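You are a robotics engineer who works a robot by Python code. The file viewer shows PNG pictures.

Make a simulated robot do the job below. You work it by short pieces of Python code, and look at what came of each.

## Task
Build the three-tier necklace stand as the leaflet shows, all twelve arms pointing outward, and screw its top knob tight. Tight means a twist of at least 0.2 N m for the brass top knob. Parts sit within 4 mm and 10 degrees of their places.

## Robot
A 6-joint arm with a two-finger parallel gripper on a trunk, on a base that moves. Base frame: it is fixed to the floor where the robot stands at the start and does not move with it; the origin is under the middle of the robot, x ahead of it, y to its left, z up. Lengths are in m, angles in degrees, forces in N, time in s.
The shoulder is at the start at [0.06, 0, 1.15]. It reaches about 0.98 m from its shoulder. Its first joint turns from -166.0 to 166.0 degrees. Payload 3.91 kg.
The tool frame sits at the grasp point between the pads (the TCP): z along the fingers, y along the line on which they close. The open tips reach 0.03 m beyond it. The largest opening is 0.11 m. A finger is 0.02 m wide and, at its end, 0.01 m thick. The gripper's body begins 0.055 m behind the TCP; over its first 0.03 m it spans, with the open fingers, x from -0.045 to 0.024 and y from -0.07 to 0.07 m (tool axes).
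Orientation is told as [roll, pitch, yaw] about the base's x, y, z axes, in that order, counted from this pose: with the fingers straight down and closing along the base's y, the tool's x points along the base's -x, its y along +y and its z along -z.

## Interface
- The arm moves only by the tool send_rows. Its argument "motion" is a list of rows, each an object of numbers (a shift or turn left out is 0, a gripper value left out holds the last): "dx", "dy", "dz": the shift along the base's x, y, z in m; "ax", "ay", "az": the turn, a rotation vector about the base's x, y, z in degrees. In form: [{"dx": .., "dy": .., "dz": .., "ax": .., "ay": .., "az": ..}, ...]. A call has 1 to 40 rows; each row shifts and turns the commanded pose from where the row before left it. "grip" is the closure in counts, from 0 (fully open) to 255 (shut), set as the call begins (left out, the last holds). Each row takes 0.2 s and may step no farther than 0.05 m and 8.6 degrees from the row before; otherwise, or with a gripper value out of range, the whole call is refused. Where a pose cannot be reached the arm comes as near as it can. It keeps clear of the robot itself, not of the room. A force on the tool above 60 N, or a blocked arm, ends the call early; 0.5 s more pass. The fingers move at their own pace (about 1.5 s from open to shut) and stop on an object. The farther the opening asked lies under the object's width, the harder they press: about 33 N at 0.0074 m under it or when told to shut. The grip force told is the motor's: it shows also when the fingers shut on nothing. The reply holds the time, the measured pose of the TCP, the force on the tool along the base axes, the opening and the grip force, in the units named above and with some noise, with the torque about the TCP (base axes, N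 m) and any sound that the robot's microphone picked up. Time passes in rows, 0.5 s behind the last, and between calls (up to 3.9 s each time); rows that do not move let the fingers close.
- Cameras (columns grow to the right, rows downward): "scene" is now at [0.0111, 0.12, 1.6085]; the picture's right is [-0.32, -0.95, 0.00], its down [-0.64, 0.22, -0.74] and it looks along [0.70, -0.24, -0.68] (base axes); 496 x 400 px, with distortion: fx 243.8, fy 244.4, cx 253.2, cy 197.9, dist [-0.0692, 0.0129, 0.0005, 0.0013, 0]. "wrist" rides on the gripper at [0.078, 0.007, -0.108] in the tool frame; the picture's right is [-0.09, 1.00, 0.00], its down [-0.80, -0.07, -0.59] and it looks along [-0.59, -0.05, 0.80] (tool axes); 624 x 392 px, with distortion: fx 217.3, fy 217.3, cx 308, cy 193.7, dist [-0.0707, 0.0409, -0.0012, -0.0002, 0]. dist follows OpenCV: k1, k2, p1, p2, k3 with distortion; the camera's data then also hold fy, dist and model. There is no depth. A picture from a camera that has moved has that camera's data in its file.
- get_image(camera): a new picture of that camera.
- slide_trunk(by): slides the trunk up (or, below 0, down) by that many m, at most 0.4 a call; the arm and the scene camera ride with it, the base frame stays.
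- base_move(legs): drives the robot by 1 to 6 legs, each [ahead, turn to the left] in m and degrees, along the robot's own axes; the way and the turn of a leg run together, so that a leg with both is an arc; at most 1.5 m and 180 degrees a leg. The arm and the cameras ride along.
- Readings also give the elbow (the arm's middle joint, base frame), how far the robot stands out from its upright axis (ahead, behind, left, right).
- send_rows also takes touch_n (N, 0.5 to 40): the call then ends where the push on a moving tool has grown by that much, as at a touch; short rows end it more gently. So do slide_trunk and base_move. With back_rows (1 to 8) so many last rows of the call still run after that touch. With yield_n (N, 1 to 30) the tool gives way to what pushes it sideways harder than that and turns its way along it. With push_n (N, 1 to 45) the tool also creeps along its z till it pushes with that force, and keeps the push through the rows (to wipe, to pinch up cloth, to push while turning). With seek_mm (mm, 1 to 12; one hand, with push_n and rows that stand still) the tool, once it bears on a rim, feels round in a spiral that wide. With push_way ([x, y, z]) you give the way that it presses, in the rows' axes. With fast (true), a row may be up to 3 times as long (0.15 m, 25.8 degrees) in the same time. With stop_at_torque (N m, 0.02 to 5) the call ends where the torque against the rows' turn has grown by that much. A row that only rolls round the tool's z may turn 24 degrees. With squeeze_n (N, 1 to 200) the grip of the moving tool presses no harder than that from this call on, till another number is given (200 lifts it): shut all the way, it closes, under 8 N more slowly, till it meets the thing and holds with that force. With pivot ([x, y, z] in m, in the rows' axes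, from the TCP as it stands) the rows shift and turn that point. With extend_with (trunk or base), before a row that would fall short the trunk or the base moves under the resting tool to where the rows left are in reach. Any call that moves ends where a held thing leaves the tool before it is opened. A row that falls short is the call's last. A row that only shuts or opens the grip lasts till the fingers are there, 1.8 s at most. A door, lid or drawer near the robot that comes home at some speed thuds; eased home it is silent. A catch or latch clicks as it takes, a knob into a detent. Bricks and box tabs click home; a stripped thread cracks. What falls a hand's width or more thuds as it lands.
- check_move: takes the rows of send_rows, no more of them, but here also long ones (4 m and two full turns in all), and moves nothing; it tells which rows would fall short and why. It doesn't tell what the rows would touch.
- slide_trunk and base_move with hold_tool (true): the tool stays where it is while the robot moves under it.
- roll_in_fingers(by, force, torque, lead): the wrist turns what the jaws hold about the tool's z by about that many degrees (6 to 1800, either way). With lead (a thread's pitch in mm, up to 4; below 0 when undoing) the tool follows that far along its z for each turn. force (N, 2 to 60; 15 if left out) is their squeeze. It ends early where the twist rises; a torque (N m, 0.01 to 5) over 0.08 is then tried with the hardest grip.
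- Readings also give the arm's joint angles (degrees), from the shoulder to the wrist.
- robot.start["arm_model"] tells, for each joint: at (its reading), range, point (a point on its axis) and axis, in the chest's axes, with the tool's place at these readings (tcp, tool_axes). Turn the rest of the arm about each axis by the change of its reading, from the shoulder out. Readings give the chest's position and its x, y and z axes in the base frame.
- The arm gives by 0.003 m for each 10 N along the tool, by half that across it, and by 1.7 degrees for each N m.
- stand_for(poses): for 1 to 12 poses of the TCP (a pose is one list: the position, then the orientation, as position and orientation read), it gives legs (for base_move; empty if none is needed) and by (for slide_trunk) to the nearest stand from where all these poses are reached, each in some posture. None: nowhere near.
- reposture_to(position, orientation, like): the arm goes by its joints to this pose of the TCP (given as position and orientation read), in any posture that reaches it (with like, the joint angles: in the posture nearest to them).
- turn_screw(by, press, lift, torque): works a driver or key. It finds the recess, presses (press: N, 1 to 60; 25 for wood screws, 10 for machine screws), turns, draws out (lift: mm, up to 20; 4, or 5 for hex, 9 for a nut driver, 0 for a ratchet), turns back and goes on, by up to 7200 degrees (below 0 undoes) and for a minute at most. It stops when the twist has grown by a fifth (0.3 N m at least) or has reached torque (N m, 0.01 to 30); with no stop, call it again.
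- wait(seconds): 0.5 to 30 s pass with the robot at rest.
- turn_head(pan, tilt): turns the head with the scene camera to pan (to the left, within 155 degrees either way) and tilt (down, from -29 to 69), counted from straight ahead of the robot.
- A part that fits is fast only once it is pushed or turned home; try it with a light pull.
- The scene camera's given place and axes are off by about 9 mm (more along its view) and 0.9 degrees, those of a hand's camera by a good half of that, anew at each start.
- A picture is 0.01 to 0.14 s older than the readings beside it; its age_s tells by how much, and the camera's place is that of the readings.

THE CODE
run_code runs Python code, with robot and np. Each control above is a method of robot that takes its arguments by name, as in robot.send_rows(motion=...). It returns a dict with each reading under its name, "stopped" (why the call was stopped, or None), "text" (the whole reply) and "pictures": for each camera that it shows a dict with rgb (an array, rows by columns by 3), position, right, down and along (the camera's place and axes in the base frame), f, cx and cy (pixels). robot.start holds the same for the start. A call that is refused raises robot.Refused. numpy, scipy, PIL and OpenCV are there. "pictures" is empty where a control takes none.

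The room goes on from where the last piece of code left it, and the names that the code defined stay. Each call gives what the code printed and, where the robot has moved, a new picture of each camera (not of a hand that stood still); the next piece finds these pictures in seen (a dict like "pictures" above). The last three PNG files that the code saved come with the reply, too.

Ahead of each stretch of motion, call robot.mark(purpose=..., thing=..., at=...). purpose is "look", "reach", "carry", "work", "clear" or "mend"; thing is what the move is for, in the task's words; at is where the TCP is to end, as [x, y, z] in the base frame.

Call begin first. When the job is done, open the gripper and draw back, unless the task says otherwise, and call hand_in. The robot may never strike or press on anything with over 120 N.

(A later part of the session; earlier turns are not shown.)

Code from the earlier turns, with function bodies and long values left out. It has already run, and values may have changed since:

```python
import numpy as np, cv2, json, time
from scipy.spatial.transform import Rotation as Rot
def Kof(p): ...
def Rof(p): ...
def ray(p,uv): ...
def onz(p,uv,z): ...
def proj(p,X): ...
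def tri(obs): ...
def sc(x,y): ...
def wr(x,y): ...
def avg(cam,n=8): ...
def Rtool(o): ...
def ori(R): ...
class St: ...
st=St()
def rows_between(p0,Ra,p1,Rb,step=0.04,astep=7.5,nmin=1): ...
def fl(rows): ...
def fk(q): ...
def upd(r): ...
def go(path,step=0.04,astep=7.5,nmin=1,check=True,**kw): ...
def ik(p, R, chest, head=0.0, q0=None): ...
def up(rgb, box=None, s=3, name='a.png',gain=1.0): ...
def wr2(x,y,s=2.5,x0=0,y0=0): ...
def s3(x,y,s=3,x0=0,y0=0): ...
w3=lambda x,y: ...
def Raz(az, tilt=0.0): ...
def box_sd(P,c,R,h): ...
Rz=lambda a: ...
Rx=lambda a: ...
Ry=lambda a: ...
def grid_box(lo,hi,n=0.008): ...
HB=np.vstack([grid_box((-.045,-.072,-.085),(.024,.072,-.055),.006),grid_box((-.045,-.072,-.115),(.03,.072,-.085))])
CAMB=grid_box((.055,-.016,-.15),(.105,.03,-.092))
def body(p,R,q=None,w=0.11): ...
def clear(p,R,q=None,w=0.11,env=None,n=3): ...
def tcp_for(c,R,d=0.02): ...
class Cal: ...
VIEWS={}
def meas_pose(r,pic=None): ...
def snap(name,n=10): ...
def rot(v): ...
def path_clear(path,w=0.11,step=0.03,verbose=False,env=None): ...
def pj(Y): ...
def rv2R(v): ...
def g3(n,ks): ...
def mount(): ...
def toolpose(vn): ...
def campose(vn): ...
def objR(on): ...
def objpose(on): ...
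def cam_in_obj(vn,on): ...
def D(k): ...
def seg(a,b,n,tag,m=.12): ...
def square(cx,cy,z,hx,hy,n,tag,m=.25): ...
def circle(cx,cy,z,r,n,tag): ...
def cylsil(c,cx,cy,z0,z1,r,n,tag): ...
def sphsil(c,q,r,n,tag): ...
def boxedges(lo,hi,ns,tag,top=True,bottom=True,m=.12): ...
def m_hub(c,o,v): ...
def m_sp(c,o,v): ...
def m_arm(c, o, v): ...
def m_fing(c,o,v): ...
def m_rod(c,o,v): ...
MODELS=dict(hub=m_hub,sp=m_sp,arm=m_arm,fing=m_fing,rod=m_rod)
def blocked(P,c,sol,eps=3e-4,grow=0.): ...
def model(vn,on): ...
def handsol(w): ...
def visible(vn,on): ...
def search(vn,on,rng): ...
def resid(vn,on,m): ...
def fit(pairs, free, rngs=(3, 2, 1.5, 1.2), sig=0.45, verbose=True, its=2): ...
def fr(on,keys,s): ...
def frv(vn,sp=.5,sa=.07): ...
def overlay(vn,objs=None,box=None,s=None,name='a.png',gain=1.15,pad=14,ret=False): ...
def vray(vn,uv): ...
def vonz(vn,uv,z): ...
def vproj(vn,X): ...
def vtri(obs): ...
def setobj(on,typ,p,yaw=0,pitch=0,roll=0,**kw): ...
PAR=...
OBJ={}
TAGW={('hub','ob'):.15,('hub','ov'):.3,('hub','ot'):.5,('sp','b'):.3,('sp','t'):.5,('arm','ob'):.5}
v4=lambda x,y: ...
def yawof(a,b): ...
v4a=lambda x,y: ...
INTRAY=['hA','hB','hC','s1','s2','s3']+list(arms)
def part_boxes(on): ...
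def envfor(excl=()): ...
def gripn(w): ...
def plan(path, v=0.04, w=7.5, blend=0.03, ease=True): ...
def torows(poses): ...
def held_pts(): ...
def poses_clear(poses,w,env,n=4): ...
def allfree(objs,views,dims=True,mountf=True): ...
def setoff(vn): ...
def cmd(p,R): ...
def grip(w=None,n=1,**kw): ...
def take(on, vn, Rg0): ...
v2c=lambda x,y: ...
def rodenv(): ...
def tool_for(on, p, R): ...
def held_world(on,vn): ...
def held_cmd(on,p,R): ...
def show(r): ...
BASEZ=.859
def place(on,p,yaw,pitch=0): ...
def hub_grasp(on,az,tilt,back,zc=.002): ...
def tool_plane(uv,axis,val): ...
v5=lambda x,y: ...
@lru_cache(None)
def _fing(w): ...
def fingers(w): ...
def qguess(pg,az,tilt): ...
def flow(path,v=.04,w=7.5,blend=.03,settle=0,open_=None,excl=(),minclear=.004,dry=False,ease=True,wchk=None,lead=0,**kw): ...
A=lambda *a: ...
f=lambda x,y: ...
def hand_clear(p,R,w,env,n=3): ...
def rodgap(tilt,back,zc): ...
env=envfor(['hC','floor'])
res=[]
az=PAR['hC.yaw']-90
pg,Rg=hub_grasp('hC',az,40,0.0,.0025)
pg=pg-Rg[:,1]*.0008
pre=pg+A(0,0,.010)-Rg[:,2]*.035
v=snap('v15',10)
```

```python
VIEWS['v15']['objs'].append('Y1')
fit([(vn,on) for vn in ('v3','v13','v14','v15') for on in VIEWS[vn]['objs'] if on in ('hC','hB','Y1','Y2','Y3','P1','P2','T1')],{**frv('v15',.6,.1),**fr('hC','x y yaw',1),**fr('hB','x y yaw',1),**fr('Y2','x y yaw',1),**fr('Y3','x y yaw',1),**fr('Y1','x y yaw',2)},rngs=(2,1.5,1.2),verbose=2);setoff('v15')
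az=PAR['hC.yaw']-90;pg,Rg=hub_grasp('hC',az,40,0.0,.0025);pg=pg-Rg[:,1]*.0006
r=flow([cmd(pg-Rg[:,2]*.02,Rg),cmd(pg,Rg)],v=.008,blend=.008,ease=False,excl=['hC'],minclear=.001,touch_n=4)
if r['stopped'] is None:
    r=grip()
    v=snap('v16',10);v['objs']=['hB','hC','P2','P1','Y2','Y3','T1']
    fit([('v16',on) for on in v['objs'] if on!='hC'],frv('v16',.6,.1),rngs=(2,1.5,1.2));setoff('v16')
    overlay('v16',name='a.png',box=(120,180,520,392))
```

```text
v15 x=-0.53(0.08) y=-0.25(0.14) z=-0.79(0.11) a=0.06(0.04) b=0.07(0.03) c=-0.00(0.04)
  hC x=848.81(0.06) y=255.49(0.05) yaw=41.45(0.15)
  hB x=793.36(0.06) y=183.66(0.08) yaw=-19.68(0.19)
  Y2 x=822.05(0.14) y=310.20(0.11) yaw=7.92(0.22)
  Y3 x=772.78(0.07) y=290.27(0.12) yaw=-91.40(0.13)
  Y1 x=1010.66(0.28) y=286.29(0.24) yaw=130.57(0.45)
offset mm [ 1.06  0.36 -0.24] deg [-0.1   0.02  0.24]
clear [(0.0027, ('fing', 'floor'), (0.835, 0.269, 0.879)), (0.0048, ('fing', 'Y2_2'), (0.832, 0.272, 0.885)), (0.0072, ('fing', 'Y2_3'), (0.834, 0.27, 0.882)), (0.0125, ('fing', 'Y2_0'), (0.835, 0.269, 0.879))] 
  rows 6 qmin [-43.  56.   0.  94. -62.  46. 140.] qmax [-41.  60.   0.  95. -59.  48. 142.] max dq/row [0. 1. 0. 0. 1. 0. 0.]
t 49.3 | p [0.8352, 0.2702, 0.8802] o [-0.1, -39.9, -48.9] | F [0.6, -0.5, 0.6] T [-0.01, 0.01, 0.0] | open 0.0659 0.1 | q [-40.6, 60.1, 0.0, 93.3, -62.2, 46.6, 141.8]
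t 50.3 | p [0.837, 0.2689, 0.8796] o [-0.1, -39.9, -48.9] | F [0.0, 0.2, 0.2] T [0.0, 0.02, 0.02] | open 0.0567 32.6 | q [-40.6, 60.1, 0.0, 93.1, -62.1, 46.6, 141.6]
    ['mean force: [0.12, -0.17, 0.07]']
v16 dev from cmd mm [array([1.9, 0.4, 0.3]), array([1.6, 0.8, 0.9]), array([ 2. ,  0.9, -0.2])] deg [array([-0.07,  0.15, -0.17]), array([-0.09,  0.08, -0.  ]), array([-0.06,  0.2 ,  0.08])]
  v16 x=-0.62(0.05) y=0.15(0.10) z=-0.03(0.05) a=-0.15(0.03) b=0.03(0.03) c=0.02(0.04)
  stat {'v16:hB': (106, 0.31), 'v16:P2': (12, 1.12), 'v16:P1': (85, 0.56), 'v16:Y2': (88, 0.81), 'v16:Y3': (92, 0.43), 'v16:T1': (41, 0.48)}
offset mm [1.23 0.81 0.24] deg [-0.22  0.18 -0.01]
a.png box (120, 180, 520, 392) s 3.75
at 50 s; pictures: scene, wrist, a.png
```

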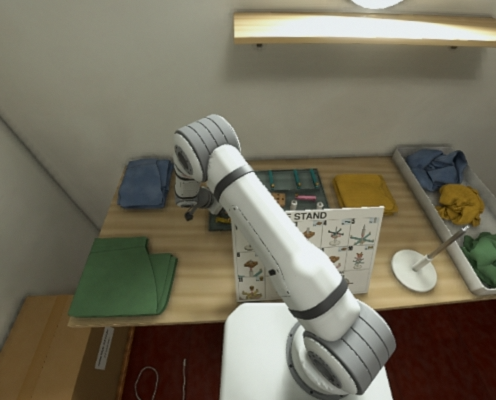

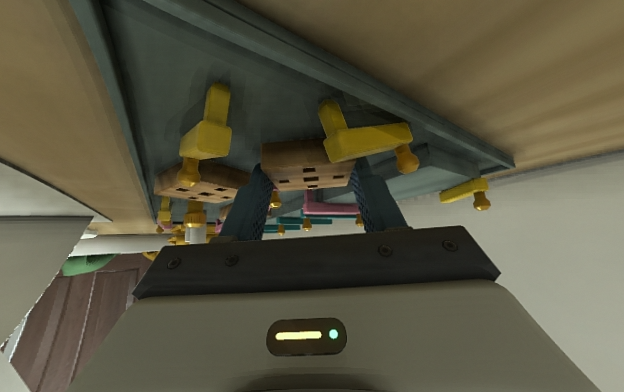

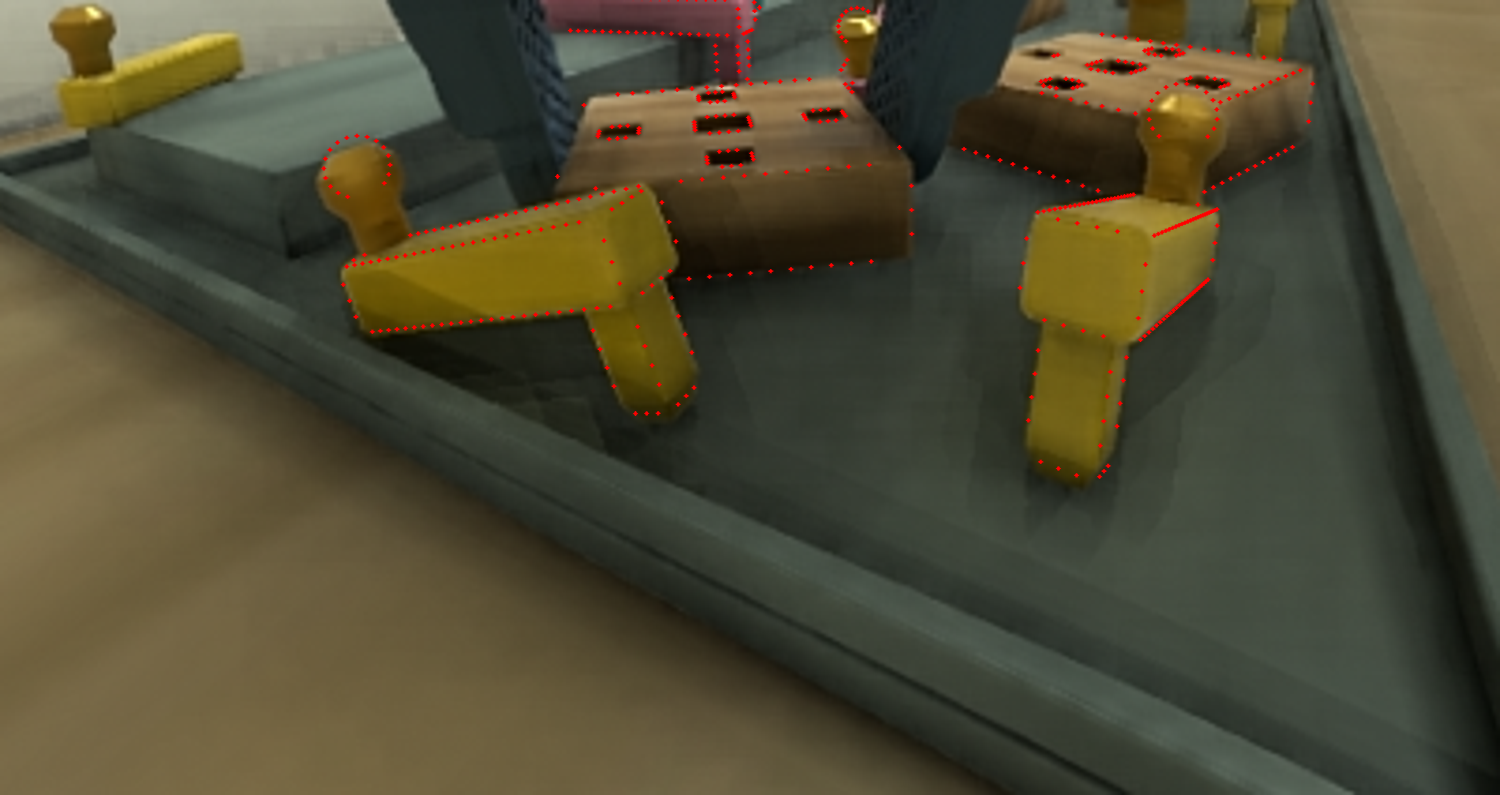

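```python
take('hC','v16',Rg)
VIEWS['v16']['objs']=['hB','hCh','P2','P1','Y2','Y3','T1']
fit([('v16','hCh')],{**fr('hCh','x y z',.5),**fr('hCh','yaw pitch roll',.4)},rngs=(2,1.5,1.2))
rp=objpose('rod')[0];ry=PAR['rod.yaw'];tip=1.126
st.dp=A(.0012,.0006,-.0003);st.dR=np.eye(3)
hy=round(PAR['hCh.yaw']/90)*90
tgt=held_cmd('hCh',[rp[0],rp[1],tip+.012+.017],Rz(ry+hy));print(tgt[0],ori(tgt[1]))
p0=st.p.copy()
path=[(p0+A(0,0,.08),st.R),(A(.765,.13,1.17),Raz(-32,18)),(A(.64,-.15,1.215),Raz(-12,22)),(A(.57,-.36,1.20),Raz(-4,38)),tgt]
robot.mark(purpose='carry',thing='first hub',at=[.562,-.394,.979])
r=flow(path,blend=.06,v=.045,settle=2,excl=['floor'],minclear=.002)
v=snap('v17',12);v['objs']=['rod','hCh']
overlay('v17',name='a.png',box=(230,190,400,392))
```

```text
in hand [ 18.61   0.32 -15.96] [90.25 -0.2  -0.01]
  hCh x=18.80(0.39) y=0.10(0.07) z=-15.85(0.13) yaw=90.24(0.23) pitch=-0.22(0.22) roll=0.16(0.18)
  stat {'v16:hCh': (105, 0.27)}
[ 0.5602 -0.3942  1.1711] [ -0.2877 -40.1589  -4.0569]
clear [(0.0119, ('fing', 'Y2_2'), (0.835, 0.269, 0.89)), (0.0119, ('held', 'rod'), (0.56, -0.394, 1.171)), (0.013, ('held', 'Y2_0'), (0.835, 0.269, 0.89)), (0.0134, ('held', 'P2_2'), (0.835, 0.269, 0.89))] 
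  rows 22 qmin [ -41.  -12.    0.   94.  -62.   33. -114.] qmax [ 74.  59.   0. 137.  59.  49. 141.] max dq/row [10.  7.  0.  6. 11.  4. 20.]
t 55.5 | p [0.5609, -0.3948, 1.1684] o [-0.4, -40.3, -3.8] | F [0.6, -0.6, -0.6] T [0.03, 0.01, 0.0] | open 0.0567 32.9 | q [74.3, 11.7, 0.0, 124.8, 59.2, 45.1, -114.5]
    ['mean force: [0.24, 0.0, -0.5]']
v17 dev from cmd mm [array([ 0.7, -0.6, -2.7]), array([ 0.9, -1.3, -1.6]), array([ 2.2, -2.2, -1.5])] deg [array([-0.1 , -0.13,  0.18]), array([-0.02, -0.23,  0.11]), array([-0.11, -0.13,  0.2 ])]
a.png box (230, 190, 400, 392) s 4.95
at 56 s; pictures: scene, wrist, a.png
```

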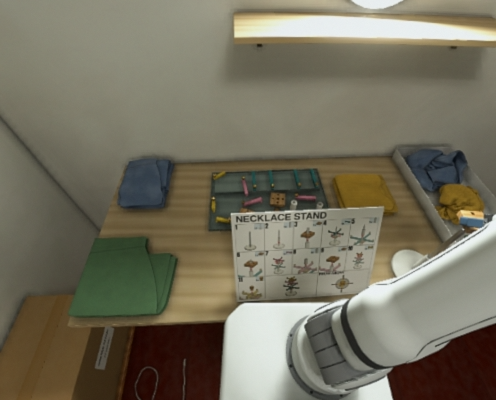

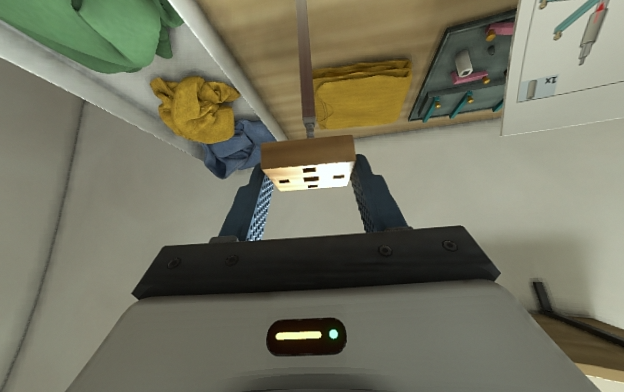

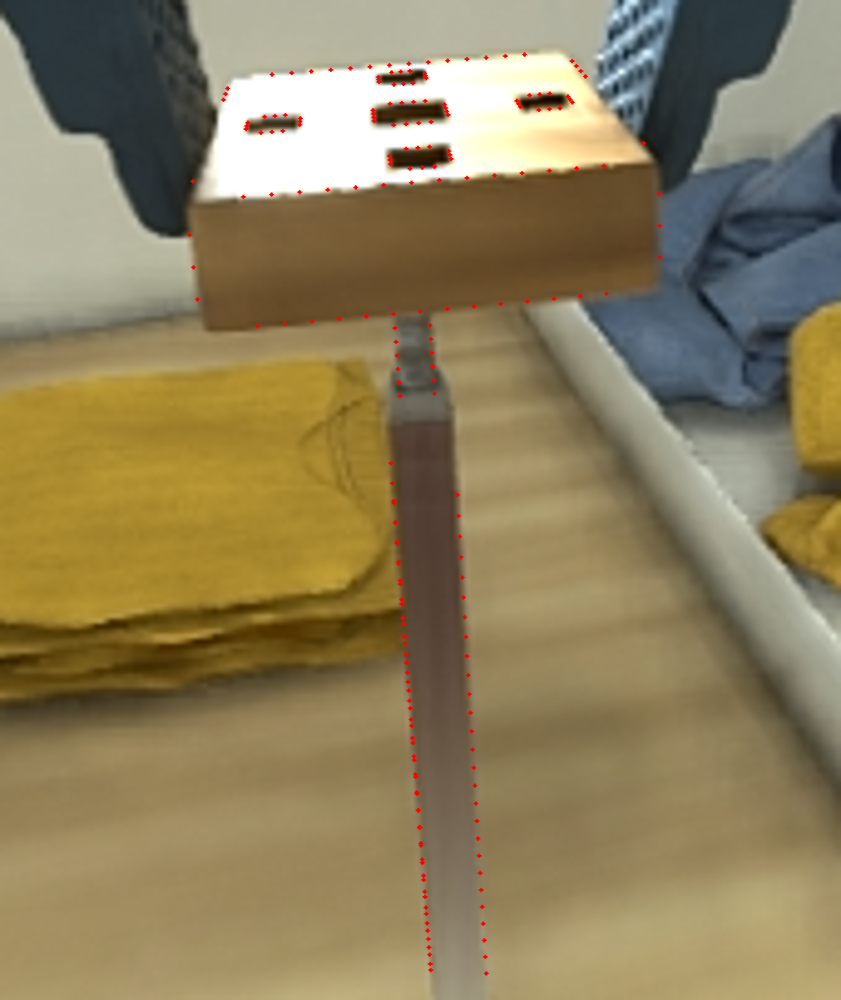

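```python
fit([('v17','rod'),('v17','hCh')],{**frv('v17',.5),**fr('hCh','x y z',.3),**fr('hCh','yaw pitch roll',.3)},rngs=(2,1.5,1.2));setoff('v17')
pw,Rw=held_world('hCh','v17');print('hub-rod mm',((pw-rp)*1e3).round(2),Rot.from_matrix(Rw).as_euler('ZYX',degrees=True))
aim=A(.5799,-.395)
a=held_cmd('hCh',[*aim,tip+.002+.017],Rz(ry+hy));b=held_cmd('hCh',[*aim,1.07+.017],Rz(ry+hy))
r=flow([a,b],v=.005,blend=.002,ease=False,excl=['rod'],touch_n=5,settle=3)
v=snap('v18',8);v['objs']=['rod','hCh']
overlay('v18',name='a.png',box=(230,170,400,392))
```

```text
v17 x=0.03(0.48) y=0.01(0.12) z=-0.00(0.50) a=-0.03(0.05) b=0.00(0.07) c=-0.00(0.07)
  hCh x=18.85(0.26) y=0.20(0.06) z=-15.92(0.09) yaw=90.26(0.20) pitch=-0.12(0.19) roll=0.21(0.15)
  stat {'v17:rod': (88, 0.21), 'v17:hCh': (120, 0.26)}
offset mm [ 1.25 -1.23 -2.08] deg [-0.1  -0.16  0.17]
hub-rod mm [  0.16  -1.71 299.93] [86.1828  0.1895 -0.1152]
clear [(0.1259, ('held', 's1s_0'), (0.56, -0.393, 1.105)), (0.1305, ('fing', 's1s_0'), (0.56, -0.393, 1.105)), (0.1559, ('fing', 'leaflet'), (0.56, -0.393, 1.105)), (0.161, ('hand', 'leaflet'), (0.56, -0.393, 1.105))] 
  rows 14 qmin [  74.   11.    0.  125.   59.   40. -128.] qmax [  74.   19.    0.  128.   69.   45. -114.] max dq/row [0. 1. 0. 0. 1. 0. 1.]
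t 59.1 | p [0.5604, -0.3931, 1.1054] o [-0.1, -40.1, -4.4] | F [0.2, -2.8, 0.6] T [-0.05, -0.01, -0.04] | open 0.0567 33.1 | q [74.1, 18.5, 0.0, 128.2, 69.1, 40.3, -127.5]
    ['mean force: [-0.34, -2.91, 0.53]']
v18 dev from cmd mm [array([ 0.6, -0.6,  0.5]), array([ 1.3, -0.4,  1.2]), array([ 1.3, -0.8, -0.4])] deg [array([-0.05, -0.05, -0.04]), array([-0.08, -0.12, -0.04]), array([ 0.  ,  0.01, -0.04])]
a.png box (230, 170, 400, 392) s 4.505
at 59 s; pictures: scene, wrist, a.png
```

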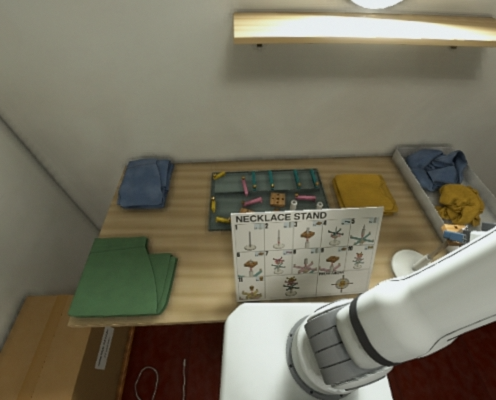

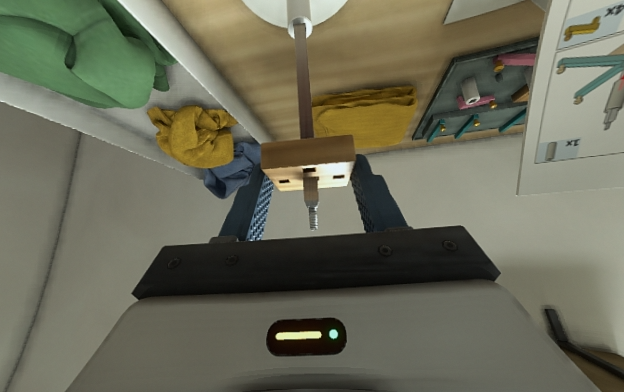

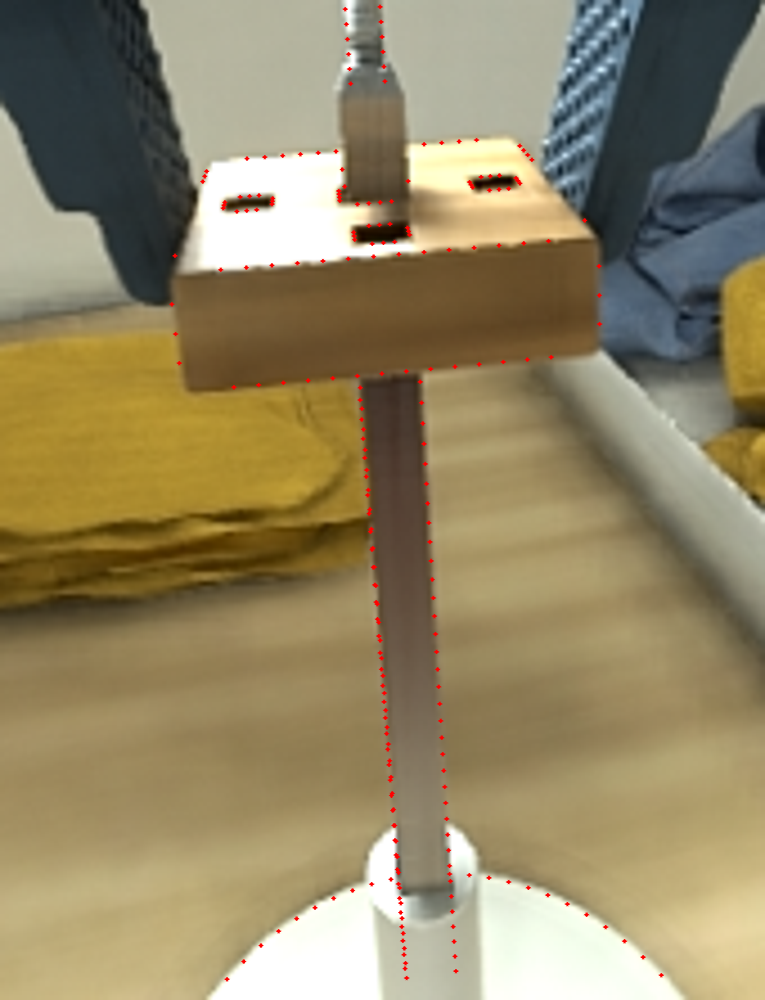

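```python
DP0=A(.0012,.0005,-.0003);st.dp=DP0.copy();st.dR=np.eye(3)
p=st.p.copy()+A(0,-.0016,0)
zs=BASEZ+D('L.s1');dz=(zs+.017)-(held_world('hCh','v18')[0][2]);print(dz)
r=flow([(p+A(0,0,-.005),st.R),(p+A(0,0,dz-.005),st.R)],v=.005,blend=.002,ease=False,excl=['rod','s1s'],touch_n=6)
v=snap('v19',10);v['objs']=['rod','hCh','s1s']
pw,Rw=held_world('hCh','v19');print('top',pw,Rot.from_matrix(Rw).as_euler('ZYX',degrees=True))
overlay('v19',name='a.png',box=(200,150,430,392),gain=1)
```

```text
-0.1264230852152528
clear [(0.0872, ('held', 'base'), (0.56, -0.394, 0.974)), (0.0908, ('fing', 'base'), (0.56, -0.394, 0.974)), (0.0933, ('held', 'floor'), (0.56, -0.394, 0.974)), (0.0969, ('fing', 'floor'), (0.56, -0.394, 0.974))] 
  rows 27 qmin [  74.   19.    0.  128.   69.   37. -158.] qmax [  74.   37.    0.  129.   93.   40. -128.] max dq/row [0. 1. 0. 0. 1. 0. 1.]
t 65.1 | p [0.5619, -0.3939, 0.981] o [0.0, -40.1, -4.3] | F [0.2, -0.2, 1.3] T [-0.03, 0.0, 0.02] | open 0.0567 32.7 | q [74.1, 36.0, 0.0, 128.8, 91.4, 37.2, -156.0]
    ["stopped in row 27: the force on the tool changed by as much as was asked; the commanded pose now lies on the row's line, as far along as the tool got"]
v19 dev from cmd mm [array([ 2.1,  0.2, -0.5]), array([ 1.6,  0.2, -0. ]), array([2.1, 0.8, 0. ])] deg [array([ 0.03, -0.06,  0.13]), array([ 0.03, -0.07,  0.08]), array([ 0.07, -0.04,  0.1 ])]
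top [ 0.5806 -0.395   0.9654] [85.9343 -0.1376  0.1149]
a.png box (200, 150, 430, 392) s 4.132
at 65 s; pictures: scene, wrist, a.png
```

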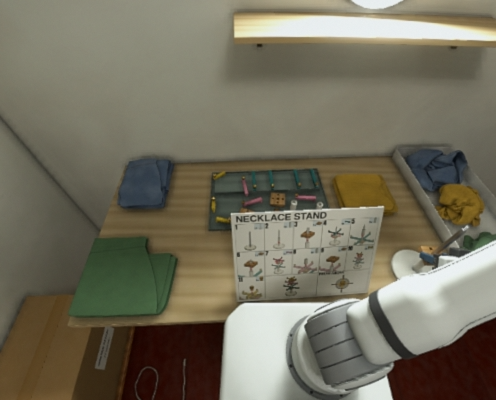

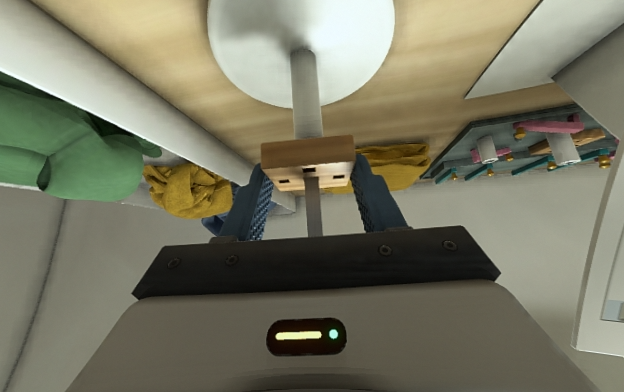

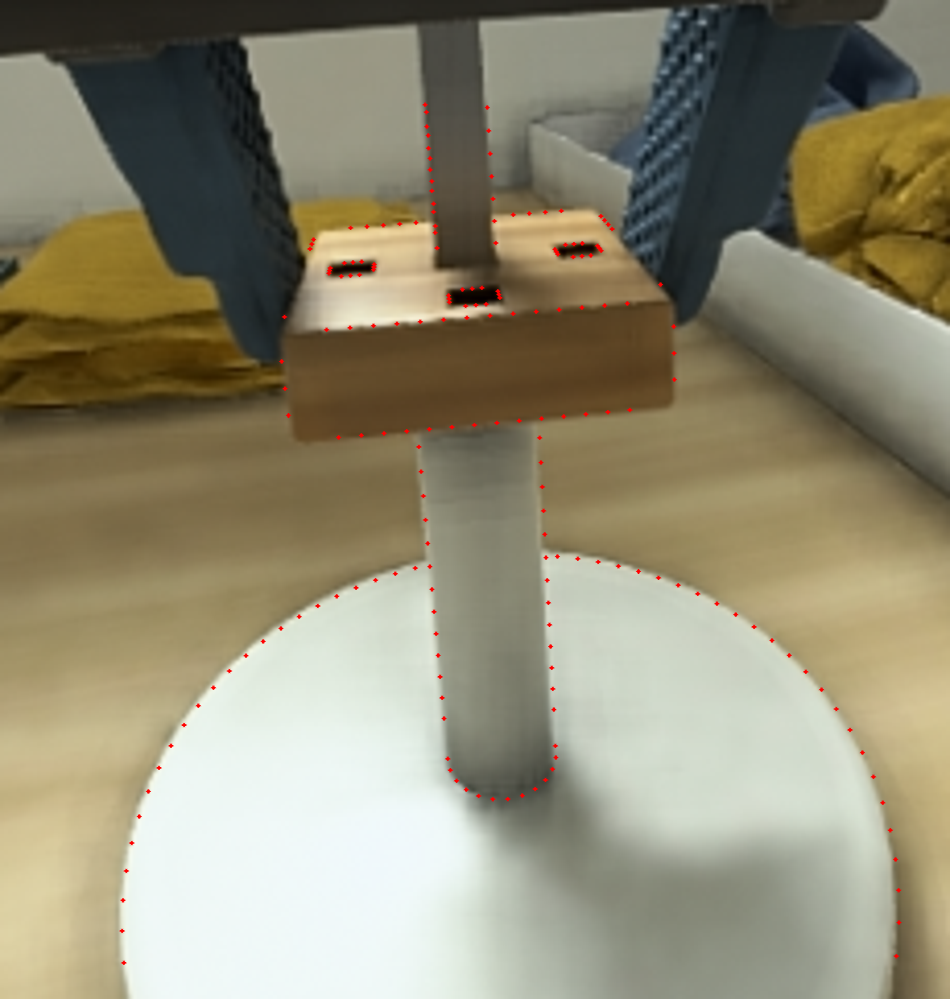

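```python
PAR['L.s1']=88.;PAR['hub.H']=17.5;PAR['rod.x']=580.3;rodenv()
PAR['s1s.z']=947.5
place('hC',[.5803,-.395,.965],-4.05)
PAR['arm.h']=11.;PAR['arm.w']=11.8;PAR['arm.br']=5.2;PAR['arm.bz']=12.
def arm_grasp_local(tilt,out,zc=.0015,flip=False):
    # tool pose in the arm's frame (origin: peg axis at the bar's underside, +x to the ball); out: fingertip centre from the peg axis
    Rg=Raz(0 if flip else 180,tilt);t=np.radians(abs(tilt));tipc=A(out,0,zc+.01*np.sin(t));return tipc-Rg[:,2]*.03,Rg
def arm_grasp(p,R,*a,**k):
    pl,Rl=arm_grasp_local(*a,**k);return p+R@pl,R@Rl
def socket(hub,k):
    p,R=objpose(hub);Rk=R@Rz(90*k);return p+Rk@A(.020,0,0),Rk
for k in range(4):
    for tilt,out in ((26,.003),(18,.013)):
        p,R=socket('hCs',k);pg,Rg=arm_grasp(p,R,tilt,out);az=PAR['hCs.yaw']+90*k+180
        for dz in (0,.04):
            q,e,o=clear(pg+A(0,0,dz),Rg,qguess(pg,az,tilt),.03,envfor(['hCs']));print(k,tilt,dz,q.round(0),round(e,3),o)
for on in ('T1','T2','T3','T4'):
    pg,Rg=arm_grasp(*objpose(on),26,.003);q,e,o=clear(pg,Rg,[0,55,0,85,0,15,0],.03,envfor([on]));print(on,pg,q.round(0),round(e,3),o)
```

```text
0 26 0 [ 46.  43.   0.  99. -20.  59. 151.] 0.0 [(0.0132, 'fing', 'rod'), (0.0146, 'hand', 'rod'), (0.0265, 'fing', 's1s_0')]
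0 26 0.04 [ 46.  39.   0.  99. -19.  63. 150.] 0.0 [(0.0132, 'fing', 'rod'), (0.0146, 'hand', 'rod'), (0.044, 'flange', 'rod')]
0 18 0 [ 48.  40.   0. 102. -16.  52. 148.] 0.0 [(0.0113, 'hand', 'rod'), (0.0207, 'fing', 'rod'), (0.0283, 'fing', 's1s_0')]
0 18 0.04 [ 48.  36.   0. 102. -15.  56. 146.] 0.0 [(0.0113, 'hand', 'rod'), (0.0207, 'fing', 'rod'), (0.0366, 'flange', 'rod')]
1 26 0 [ 45.  28.   0. 132. -85.  19. 131.] 0.0 [(0.0069, 'cam', 'leaflet'), (0.0132, 'fing', 'rod'), (0.0146, 'hand', 'rod')]
1 26 0.04 [ 45.  22.   0. 132. -69.  21. 113.] 0.0 [(0.0132, 'fing', 'rod'), (0.0146, 'hand', 'rod'), (0.0217, 'cam', 'leaflet')]
1 18 0 [ 47.  28.   0. 130. -54.  16.  98.] 0.0 [(0.0113, 'hand', 'rod'), (0.0166, 'cam', 'leaflet'), (0.0207, 'fing', 'rod')]
1 18 0.04 [ 47.  22.   0. 130. -40.  20.  84.] 0.0 [(0.0113, 'hand', 'rod'), (0.0207, 'fing', 'rod'), (0.0288, 'cam', 'leaflet')]
2 26 0 [  71.   30.    0.  128.   66.   26. -128.] 0.0 [(0.0132, 'fing', 'rod'), (0.0146, 'hand', 'rod'), (0.0265, 'fing', 's1s_0')]
2 26 0.04 [  71.   25.    0.  127.   56.   29. -117.] 0.0 [(0.0132, 'fing', 'rod'), (0.0146, 'hand', 'rod'), (0.044, 'flange', 'rod')]
2 18 0 [  68.   29.    0.  126.   46.   23. -106.] 0.0 [(0.0113, 'hand', 'rod'), (0.0207, 'fing', 'rod'), (0.0283, 'fing', 's1s_0')]
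2 18 0.04 [ 68.  24.   0. 126.  37.  27. -97.] 0.0 [(0.0113, 'hand', 'rod'), (0.0207, 'fing', 'rod'), (0.0366, 'flange', 'rod')]
3 26 0 [  64.   45.    0.   95.   14.   64. -159.] 0.0 [(0.0132, 'fing', 'rod'), (0.0146, 'hand', 'rod'), (0.0265, 'fing', 's1s_0')]
3 26 0.04 [  64.   41.    0.   94.   14.   68. -158.] 0.0 [(0.0132, 'fing', 'rod'), (0.0146, 'hand', 'rod'), (0.044, 'flange', 'rod')]
3 18 0 [  63.   42.    0.   98.   11.   55. -157.] 0.0 [(0.0113, 'hand', 'rod'), (0.0207, 'fing', 'rod'), (0.0283, 'fing', 's1s_0')]
3 18 0.04 [  63.   38.    0.   98.   11.   60. -156.] 0.0 [(0.0113, 'hand', 'rod'), (0.0207, 'fing', 'rod'), (0.0366, 'flange', 'rod')]
T1 [0.9992 0.1554 0.898 ] [-14.  59.   0.  86. -24.  11.  33.] 0.0 [(0.0014, 'fing', 'ridge'), (0.0154, 'fing', 'P1_2'), (0.0194, 'fing', 'floor')]
T2 [1.0037 0.0818 0.898 ] [ -7.  58.   0.  88. -10.   8.  13.] 0.0 [(0.0015, 'fing', 'ridge'), (0.0195, 'fing', 'floor'), (0.0259, 'fing', 'rimB')]
T3 [ 1.0116 -0.0289  0.8979] [  3.  58.   0.  87.  18.   9. -24.] 0.0 [(0.0014, 'fing', 'ridge'), (0.0194, 'fing', 'floor'), (0.0255, 'fing', 'rimB')]
T4 [ 1.0164 -0.1025  0.8977] [ 10.  59.   0.  84.  28.  13. -40.] 0.0 [(0.0012, 'fing', 'ridge'), (0.0114, 'fing', 'rimR'), (0.0192, 'fing', 'floor')]
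at 65 s; pictures: none, as the robot has not moved
```

```python
TT,TO=22,.007
pg,Rg=arm_grasp(*objpose('T4'),TT,TO);pre=pg+A(0,0,.012)-Rg[:,2]*.028
path=[(A(.52,-.39,1.035),Raz(-4,38)),(A(.55,-.32,1.18),Raz(-2,20)),(A(.73,-.22,1.16),Raz(2,10)),(A(.90,-.13,1.02),Raz(3.5,14)),cmd(pre,Rg)]
robot.mark(purpose='clear',thing='first hub',at=[.52,-.39,1.035])
r=grip(.072)
r=flow([path[0]],v=.04)
v=snap('v20',10);v['objs']=['rod','hCs','s1s']
fit([('v20',o) for o in v['objs']],{**frv('v20',.5),**fr('hCs','x y z',.4),**fr('hCs','yaw',2)},rngs=(2,1.5,1.2))
overlay('v20',name='b.png',box=(200,150,430,392),gain=1)
robot.mark(purpose='reach',thing='teal arm',at=pg.tolist())
r=flow(path[1:],blend=.07,v=.045,settle=2,open_=.028)
v=snap('v21',10);v['objs']=['T4','T3','T2','P3']
fit([('v21',on) for on in v['objs']],frv('v21',.6,.1),rngs=(2,1.5,1.2));setoff('v21')
overlay('v21',name='a.png',box=(100,180,450,392),gain=1.3)
```

```text
t 65.6 | p [0.5618, -0.3919, 0.9809] o [0.0, -40.1, -4.3] | F [0.0, 0.0, 0.2] T [-0.03, -0.04, -0.05] | open 0.0717 0.1 | q [74.1, 35.9, 0.0, 129.0, 91.6, 37.2, -156.2]
    ['mean force: [-0.35, 0.12, 0.44]']
clear [(0.0066, ('fing', 'hCs_0'), (0.554, -0.394, 0.989)), (0.0213, ('hand', 'rod'), (0.554, -0.394, 0.989)), (0.0271, ('fing', 's1s_0'), (0.554, -0.394, 0.989)), (0.0301, ('fing', 'rod'), (0.554, -0.394, 0.989))] 
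  rows 3 qmin [  75.   27.    0.  129.   76.   37. -154.] qmax [  79.   35.    0.  131.   89.   38. -143.] max dq/row [3. 5. 0. 1. 9. 1. 7.]
t 66.6 | p [0.522, -0.3887, 1.0355] o [-0.2, -38.4, -3.7] | F [0.2, 0.5, 0.6] T [0.01, 0.02, 0.0] | open 0.0717 0.0 | q [79.0, 26.6, 0.0, 131.3, 76.4, 38.1, -144.2]
v20 dev from cmd mm [array([2. , 1.3, 0.5]), array([1.2, 0.9, 0.5]), array([ 2.3,  0.8, -0.8])] deg [array([-0.18, -0.39,  0.18]), array([-0.19, -0.39,  0.13]), array([-0.25, -0.29,  0.08])]
  v20 x=-1.15(0.27) y=0.04(0.10) z=-0.39(0.23) a=-0.03(0.03) b=0.08(0.06) c=0.00(0.07)
  hCs x=580.53(0.32) y=-395.32(0.11) z=964.98(0.23) yaw=-4.24(0.34)
  stat {'v20:rod': (111, 0.16), 'v20:hCs': (108, 0.33), 'v20:s1s': (32, 0.46)}
b.png box (200, 150, 430, 392) s 4.132
clear [(0.0208, ('fing', 'rod'), (0.536, -0.353, 1.112)), (0.0298, ('fing', 'T4_0'), (1.003, -0.104, 0.936)), (0.0336, ('fing', 'leaflet'), (0.687, -0.244, 1.163)), (0.0394, ('fing', 'ridge'), (1.003, -0.104, 0.936))] 
  rows 18 qmin [  10.    3.    0.   85.    8.   19. -140.] qmax [ 78.  55.   0. 132.  73.  41. -26.] max dq/row [ 8.  8.  0.  5. 15.  4. 20.]
t 71.1 | p [1.0047, -0.1039, 0.9363] o [0.0, -22.1, 3.7] | F [0.0, -0.2, -0.3] T [0.01, -0.01, -0.01] | open 0.0278 0.1 | q [10.2, 54.7, 0.0, 84.8, 15.7, 19.6, -27.7]
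    ['mean force: [-0.06, -0.32, -0.06]']
v21 dev from cmd mm [array([ 2.1, -0.1,  0.1]), array([ 2.6, -0.5,  1.5]), array([2.5, 0.1, 1. ])] deg [array([ 0.  , -0.06,  0.01]), array([ 0.03, -0.13, -0.02]), array([0.  , 0.1 , 0.07])]
  v21 x=-0.41(0.14) y=0.50(0.08) z=0.88(0.18) a=-0.02(0.06) b=-0.02(0.08) c=-0.02(0.05)
  stat {'v21:T4': (100, 0.34), 'v21:T3': (84, 0.63), 'v21:T2': (52, 0.52)}
offset mm [1.93 0.37 1.6 ] deg [-0.01 -0.05  0.  ]
a.png box (100, 180, 450, 392) s 4.286
at 71 s; pictures: scene, wrist, b.png, a.png
```

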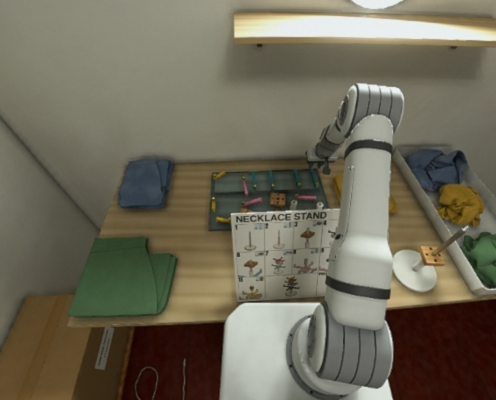

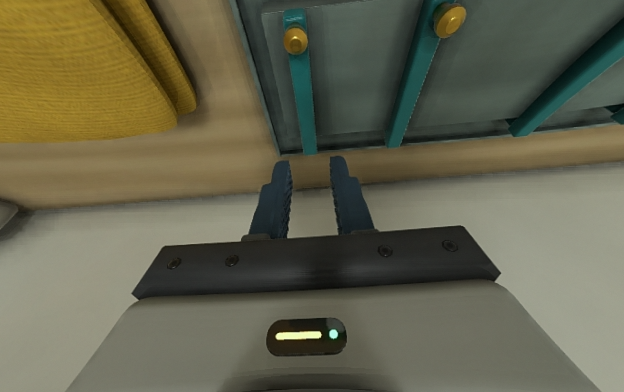

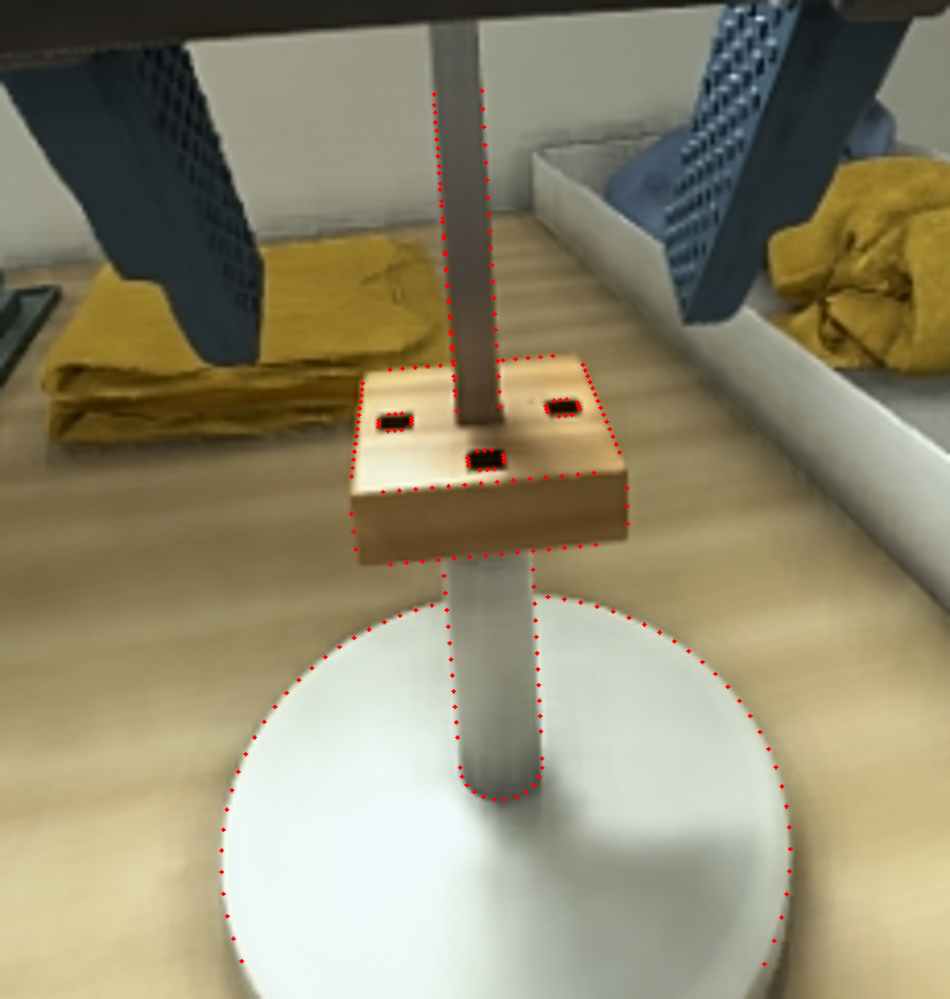

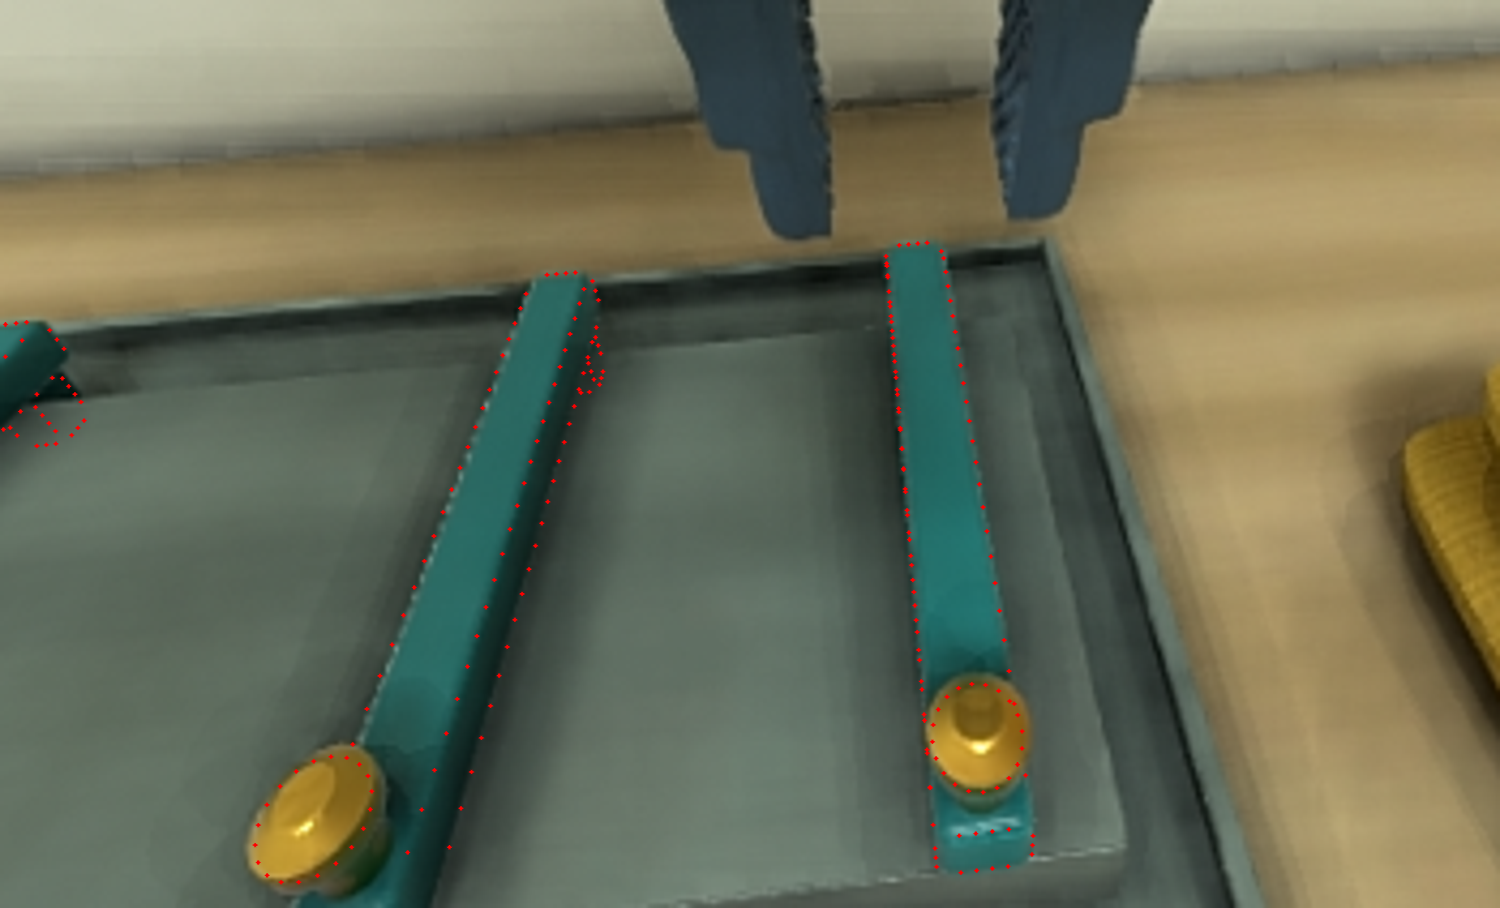

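```python
src2=r'''
def rboxedges(c,lo,hi,r,ns,tag,skipfaces=()):
    E=[];lo=np.array(lo,float)+r;hi=np.array(hi,float)-r;I=np.eye(3)
    for ax in range(3):
        a,b=[k for k in range(3) if k!=ax]
        for sa in (-1,1):
            for sb in (-1,1):
                if (a,sa) in skipfaces or (b,sb) in skipfaces: continue
                p0=np.zeros(3);p0[a]=hi[a] if sa>0 else lo[a];p0[b]=hi[b] if sb>0 else lo[b];p1=p0.copy();p0[ax]=lo[ax];p1[ax]=hi[ax]
                da,db=(c[a]-p0[a])*sa,(c[b]-p0[b])*sb
                if da>0 and db>0: na=nb=.7071;tg='i'
                elif da<=0 and db<=0: na=nb=-3.;tg='x'
                else: L=np.hypot(da,db);na,nb=abs(db)/L,abs(da)/L;tg='s'
                o=r*(na*sa*I[a]+nb*sb*I[b]);low=(a==2 and sa<0) or (b==2 and sb<0)
                E.append(seg(p0+o,p1+o,ns[ax],tag+tg+('b' if low else ''),.05 if ns[ax]>6 else .15))
    return E
def m_arm(c,o,v):
    L=D(o['L']);w=D('arm.w')/2;h=D('arm.h');e=D('arm.e');p=D('arm.p')/2;pl=D('arm.pl');bx=L-e-D('arm.bi');r=D('arm.r')
    r0,r1,r2,h1,h2=[D('arm.'+k) for k in ('r0','r1','r2','h1','h2')]
    E=rboxedges(c,(-e,-w,0),(L-e,w,h),r,(24,5,4),'o')+rboxedges(c,(-p,-p,-pl+.002),(p,p,0),.0004,(3,3,6),'p',((2,1),(2,-1)))
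    E+=[circle(bx,0,h+h1,r1,24,'ring'),circle(bx,0,h+h2,r2,10,'cap')]+cylsil(c,bx,0,h,h+.006,r0,4,'stem')
    k=r*.45
    return E,[('box',(-e+k,-w+k,k),(L-e-k,w-k,h-k)),('box',(-p,-p,-pl),(p,p,0)),('cyl',bx,0,h+h1-.001,h+h1+.001,r1*.93),('cyl',bx,0,h,h+h2-.0005,r0*.98)],[o['L']]+['arm.'+k for k in 'w h e p pl bi r r0 r1 r2 h1 h2'.split()]
MODELS['arm']=m_arm
'''
open('lib2.py','w').write(src2);exec(src2)
PAR.update({'arm.r':1.2,'arm.r0':3.5,'arm.r1':6.,'arm.r2':2.8,'arm.h1':11.8,'arm.h2':16.3,'arm.w':12.,'arm.h':11.3,'arm.e':5.8,'arm.bi':5.8,'arm.p':7.4,'L.T':105.3,'L.P':80.2,'L.Y':55.})
for k in list(TAGW):
    if k[0]=='arm': TAGW.pop(k)
TAGW.update({('arm','oi'):.12,('arm','oib'):.1,('arm','ox'):0,('arm','oxb'):0,('arm','osb'):.4,('arm','pi'):.1,('arm','px'):0,('arm','cap'):.15,('arm','ring'):.6,('arm','stem'):.5})
for k in ('T1','T2','T3','T4','P1','Y1'): PAR[k+'.z']=864.8
VIEWS['v14']['objs']=[o for o in VIEWS['v14']['objs']];VIEWS['v16']['objs']=['hB','hCh','P1','Y1','Y2','Y3','T1']
VIEWS['v21']['objs']=['T4','T3','T2']
vs=['v3','v4','v5','v6','v13','v14','v15','v16','v21']
pairs=[(vn,on) for vn in vs for on in VIEWS[vn]['objs'] if on in OBJ and OBJ[on]['type']!='rod' and on not in('hCh',) and not (vn=='v6' and on=='s1')]
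free=allfree([o for o in INTRAY]+['s1','hC','hB_old'],vs,dims=False)
free.update(fr('hub','W r s c',1));free.update(fr('sp','D c',1));free.update(fr('L','s2 s3 T P Y',1));free.update(fr('arm','w h e p bi r r0 r1 r2 h1 h2',.8))
for k in ('T1','T2','T3','T4','P1','Y1'): free[k+'.pitch']=(0,.1)
free['pp.x']=(0,.4);free['pp.y']=(0,.4)
t0=time.time();fit(pairs,free,rngs=(2,1.5,1.2),verbose=2,its=1);print(time.time()-t0)
overlay('v21',name='a.png',box=(100,220,380,392),gain=1.3)
overlay('v16',['Y1','Y2','Y3'],name='b.png',gain=1.3)
overlay('v6',['P3','P4','T3','T4'],name='c.png',gain=1.3)
```

```text
hA x=876.44(0.19) y=56.44(0.20) z=864.23(0.28) yaw=-5.55(0.18)
  hB x=793.50(0.22) y=183.60(0.26) z=864.03(0.29) yaw=-19.75(0.19)
  s2 x=821.51(0.21) y=2.16(0.22) z=910.95(0.34) yaw=4.87(1.90)
  s3 x=828.37(0.24) y=-101.53(0.24) z=891.02(0.30) yaw=4.07(1.14)
  T1 x=1015.48(0.27) y=156.14(0.29) z=864.46(0.31) yaw=-176.50(0.14) pitch=0.04(0.08)
  T2 x=1020.23(0.25) y=82.70(0.27) z=864.40(0.30) yaw=-176.36(0.13) pitch=-0.02(0.07)
  T3 x=1027.53(0.28) y=-27.88(0.26) z=864.34(0.30) yaw=-176.21(0.10) pitch=0.01(0.07)
  T4 x=1032.49(0.31) y=-101.65(0.29) z=864.29(0.31) yaw=-176.24(0.10) pitch=0.04(0.08)
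  P1 x=901.44(0.22) y=183.91(0.24) z=864.27(0.29) yaw=11.70(0.16) pitch=-0.03(0.09)
  P2 x=869.07(0.20) y=126.03(0.24) z=862.59(0.31) yaw=103.90(0.10) pitch=12.44(0.15)
  P3 x=876.35(0.24) y=-91.18(0.27) z=862.70(0.34) yaw=77.44(0.10) pitch=12.67(0.19)
  P4 x=780.48(0.22) y=-15.39(0.25) z=862.66(0.32) yaw=-94.68(0.11) pitch=12.68(0.16)
  Y1 x=1011.18(0.43) y=286.21(0.34) z=864.01(0.32) yaw=128.94(0.29) pitch=0.01(0.09)
  Y2 x=822.01(0.30) y=310.44(0.30) z=861.82(0.31) yaw=7.70(0.21) pitch=18.37(0.16)
  Y3 x=772.91(0.27) y=290.37(0.30) z=861.90(0.30) yaw=-91.29(0.10) pitch=18.40(0.12)
  Y4 x=770.19(0.22) y=85.90(0.26) z=862.50(0.34) yaw=-84.08(0.21) pitch=18.55(0.32)
  s1 x=824.97(0.21) y=-49.71(0.22) z=935.95(0.31) yaw=4.42(1.59)
  hC x=849.01(0.24) y=255.61(0.25) z=863.89(0.29) yaw=41.47(0.16)
  hB_old x=792.15(0.21) y=153.88(0.22) z=864.04(0.30) yaw=-21.20(0.22)
  m x=3.41(0.15) y=-1.02(0.14) z=-0.06(0.34) a=-0.07(0.04) b=-0.18(0.06) c=0.60(0.05)
  f w=19.46(0.10) z=29.69(0.33) dy=0.59(0.07)
  v3 x=0.24(0.35) y=-0.04(0.35) z=0.03(0.34) a=-0.01(0.05) b=-0.00(0.05) c=0.02(0.03)
  v4 x=-0.20(0.24) y=0.09(0.25) z=0.37(0.24) a=0.05(0.05) b=0.05(0.05) c=-0.00(0.03)
  v5 x=0.27(0.22) y=-0.01(0.28) z=-0.25(0.21) a=0.02(0.04) b=-0.05(0.04) c=-0.06(0.03)
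  v6 x=-0.21(0.21) y=-0.03(0.28) z=0.06(0.21) a=0.01(0.05) b=0.06(0.05) c=0.00(0.04)
  v13 x=0.19(0.25) y=-0.15(0.25) z=0.10(0.22) a=0.00(0.05) b=0.00(0.05) c=-0.05(0.03)
  v14 x=0.30(0.23) y=-0.02(0.24) z=0.22(0.20) a=-0.02(0.04) b=-0.03(0.04) c=-0.02(0.04)
  v15 x=-0.26(0.25) y=-0.28(0.27) z=-0.77(0.21) a=0.01(0.04) b=0.01(0.04) c=-0.02(0.04)
  v16 x=-0.30(0.24) y=0.08(0.26) z=0.11(0.21) a=-0.04(0.05) b=0.03(0.04) c=0.05(0.04)
  v21 x=-0.10(0.31) y=0.37(0.28) z=0.24(0.25) a=0.02(0.05) b=0.02(0.06) c=0.05(0.05)
  hub W=57.37(0.09) r=19.97(0.04) s=7.78(0.05) c=10.66(0.10)
  sp D=22.34(0.06) c=10.74(0.08)
  L s2=62.78(0.80) s3=43.56(0.38) T=105.42(0.16) P=80.62(0.16) Y=55.31(0.18)
  arm w=12.15(0.07) h=11.88(0.09) e=5.97(0.08) p=7.51(0.04) bi=5.76(0.07) r=2.00(0.14) r0=3.88(0.04) r1=5.76(0.03) r2=2.82(0.09) h1=12.82(0.07) h2=16.17(0.11)
  pp x=-0.55(0.12) y=-0.26(0.21)
17.020466327667236
a.png box (100, 220, 380, 392) s 5.357
b.png box (119, 169, 460, 312) s 4.399
c.png box (197, 190, 624, 334) s 3.513
at 71 s; pictures: a.png, b.png, c.png
```

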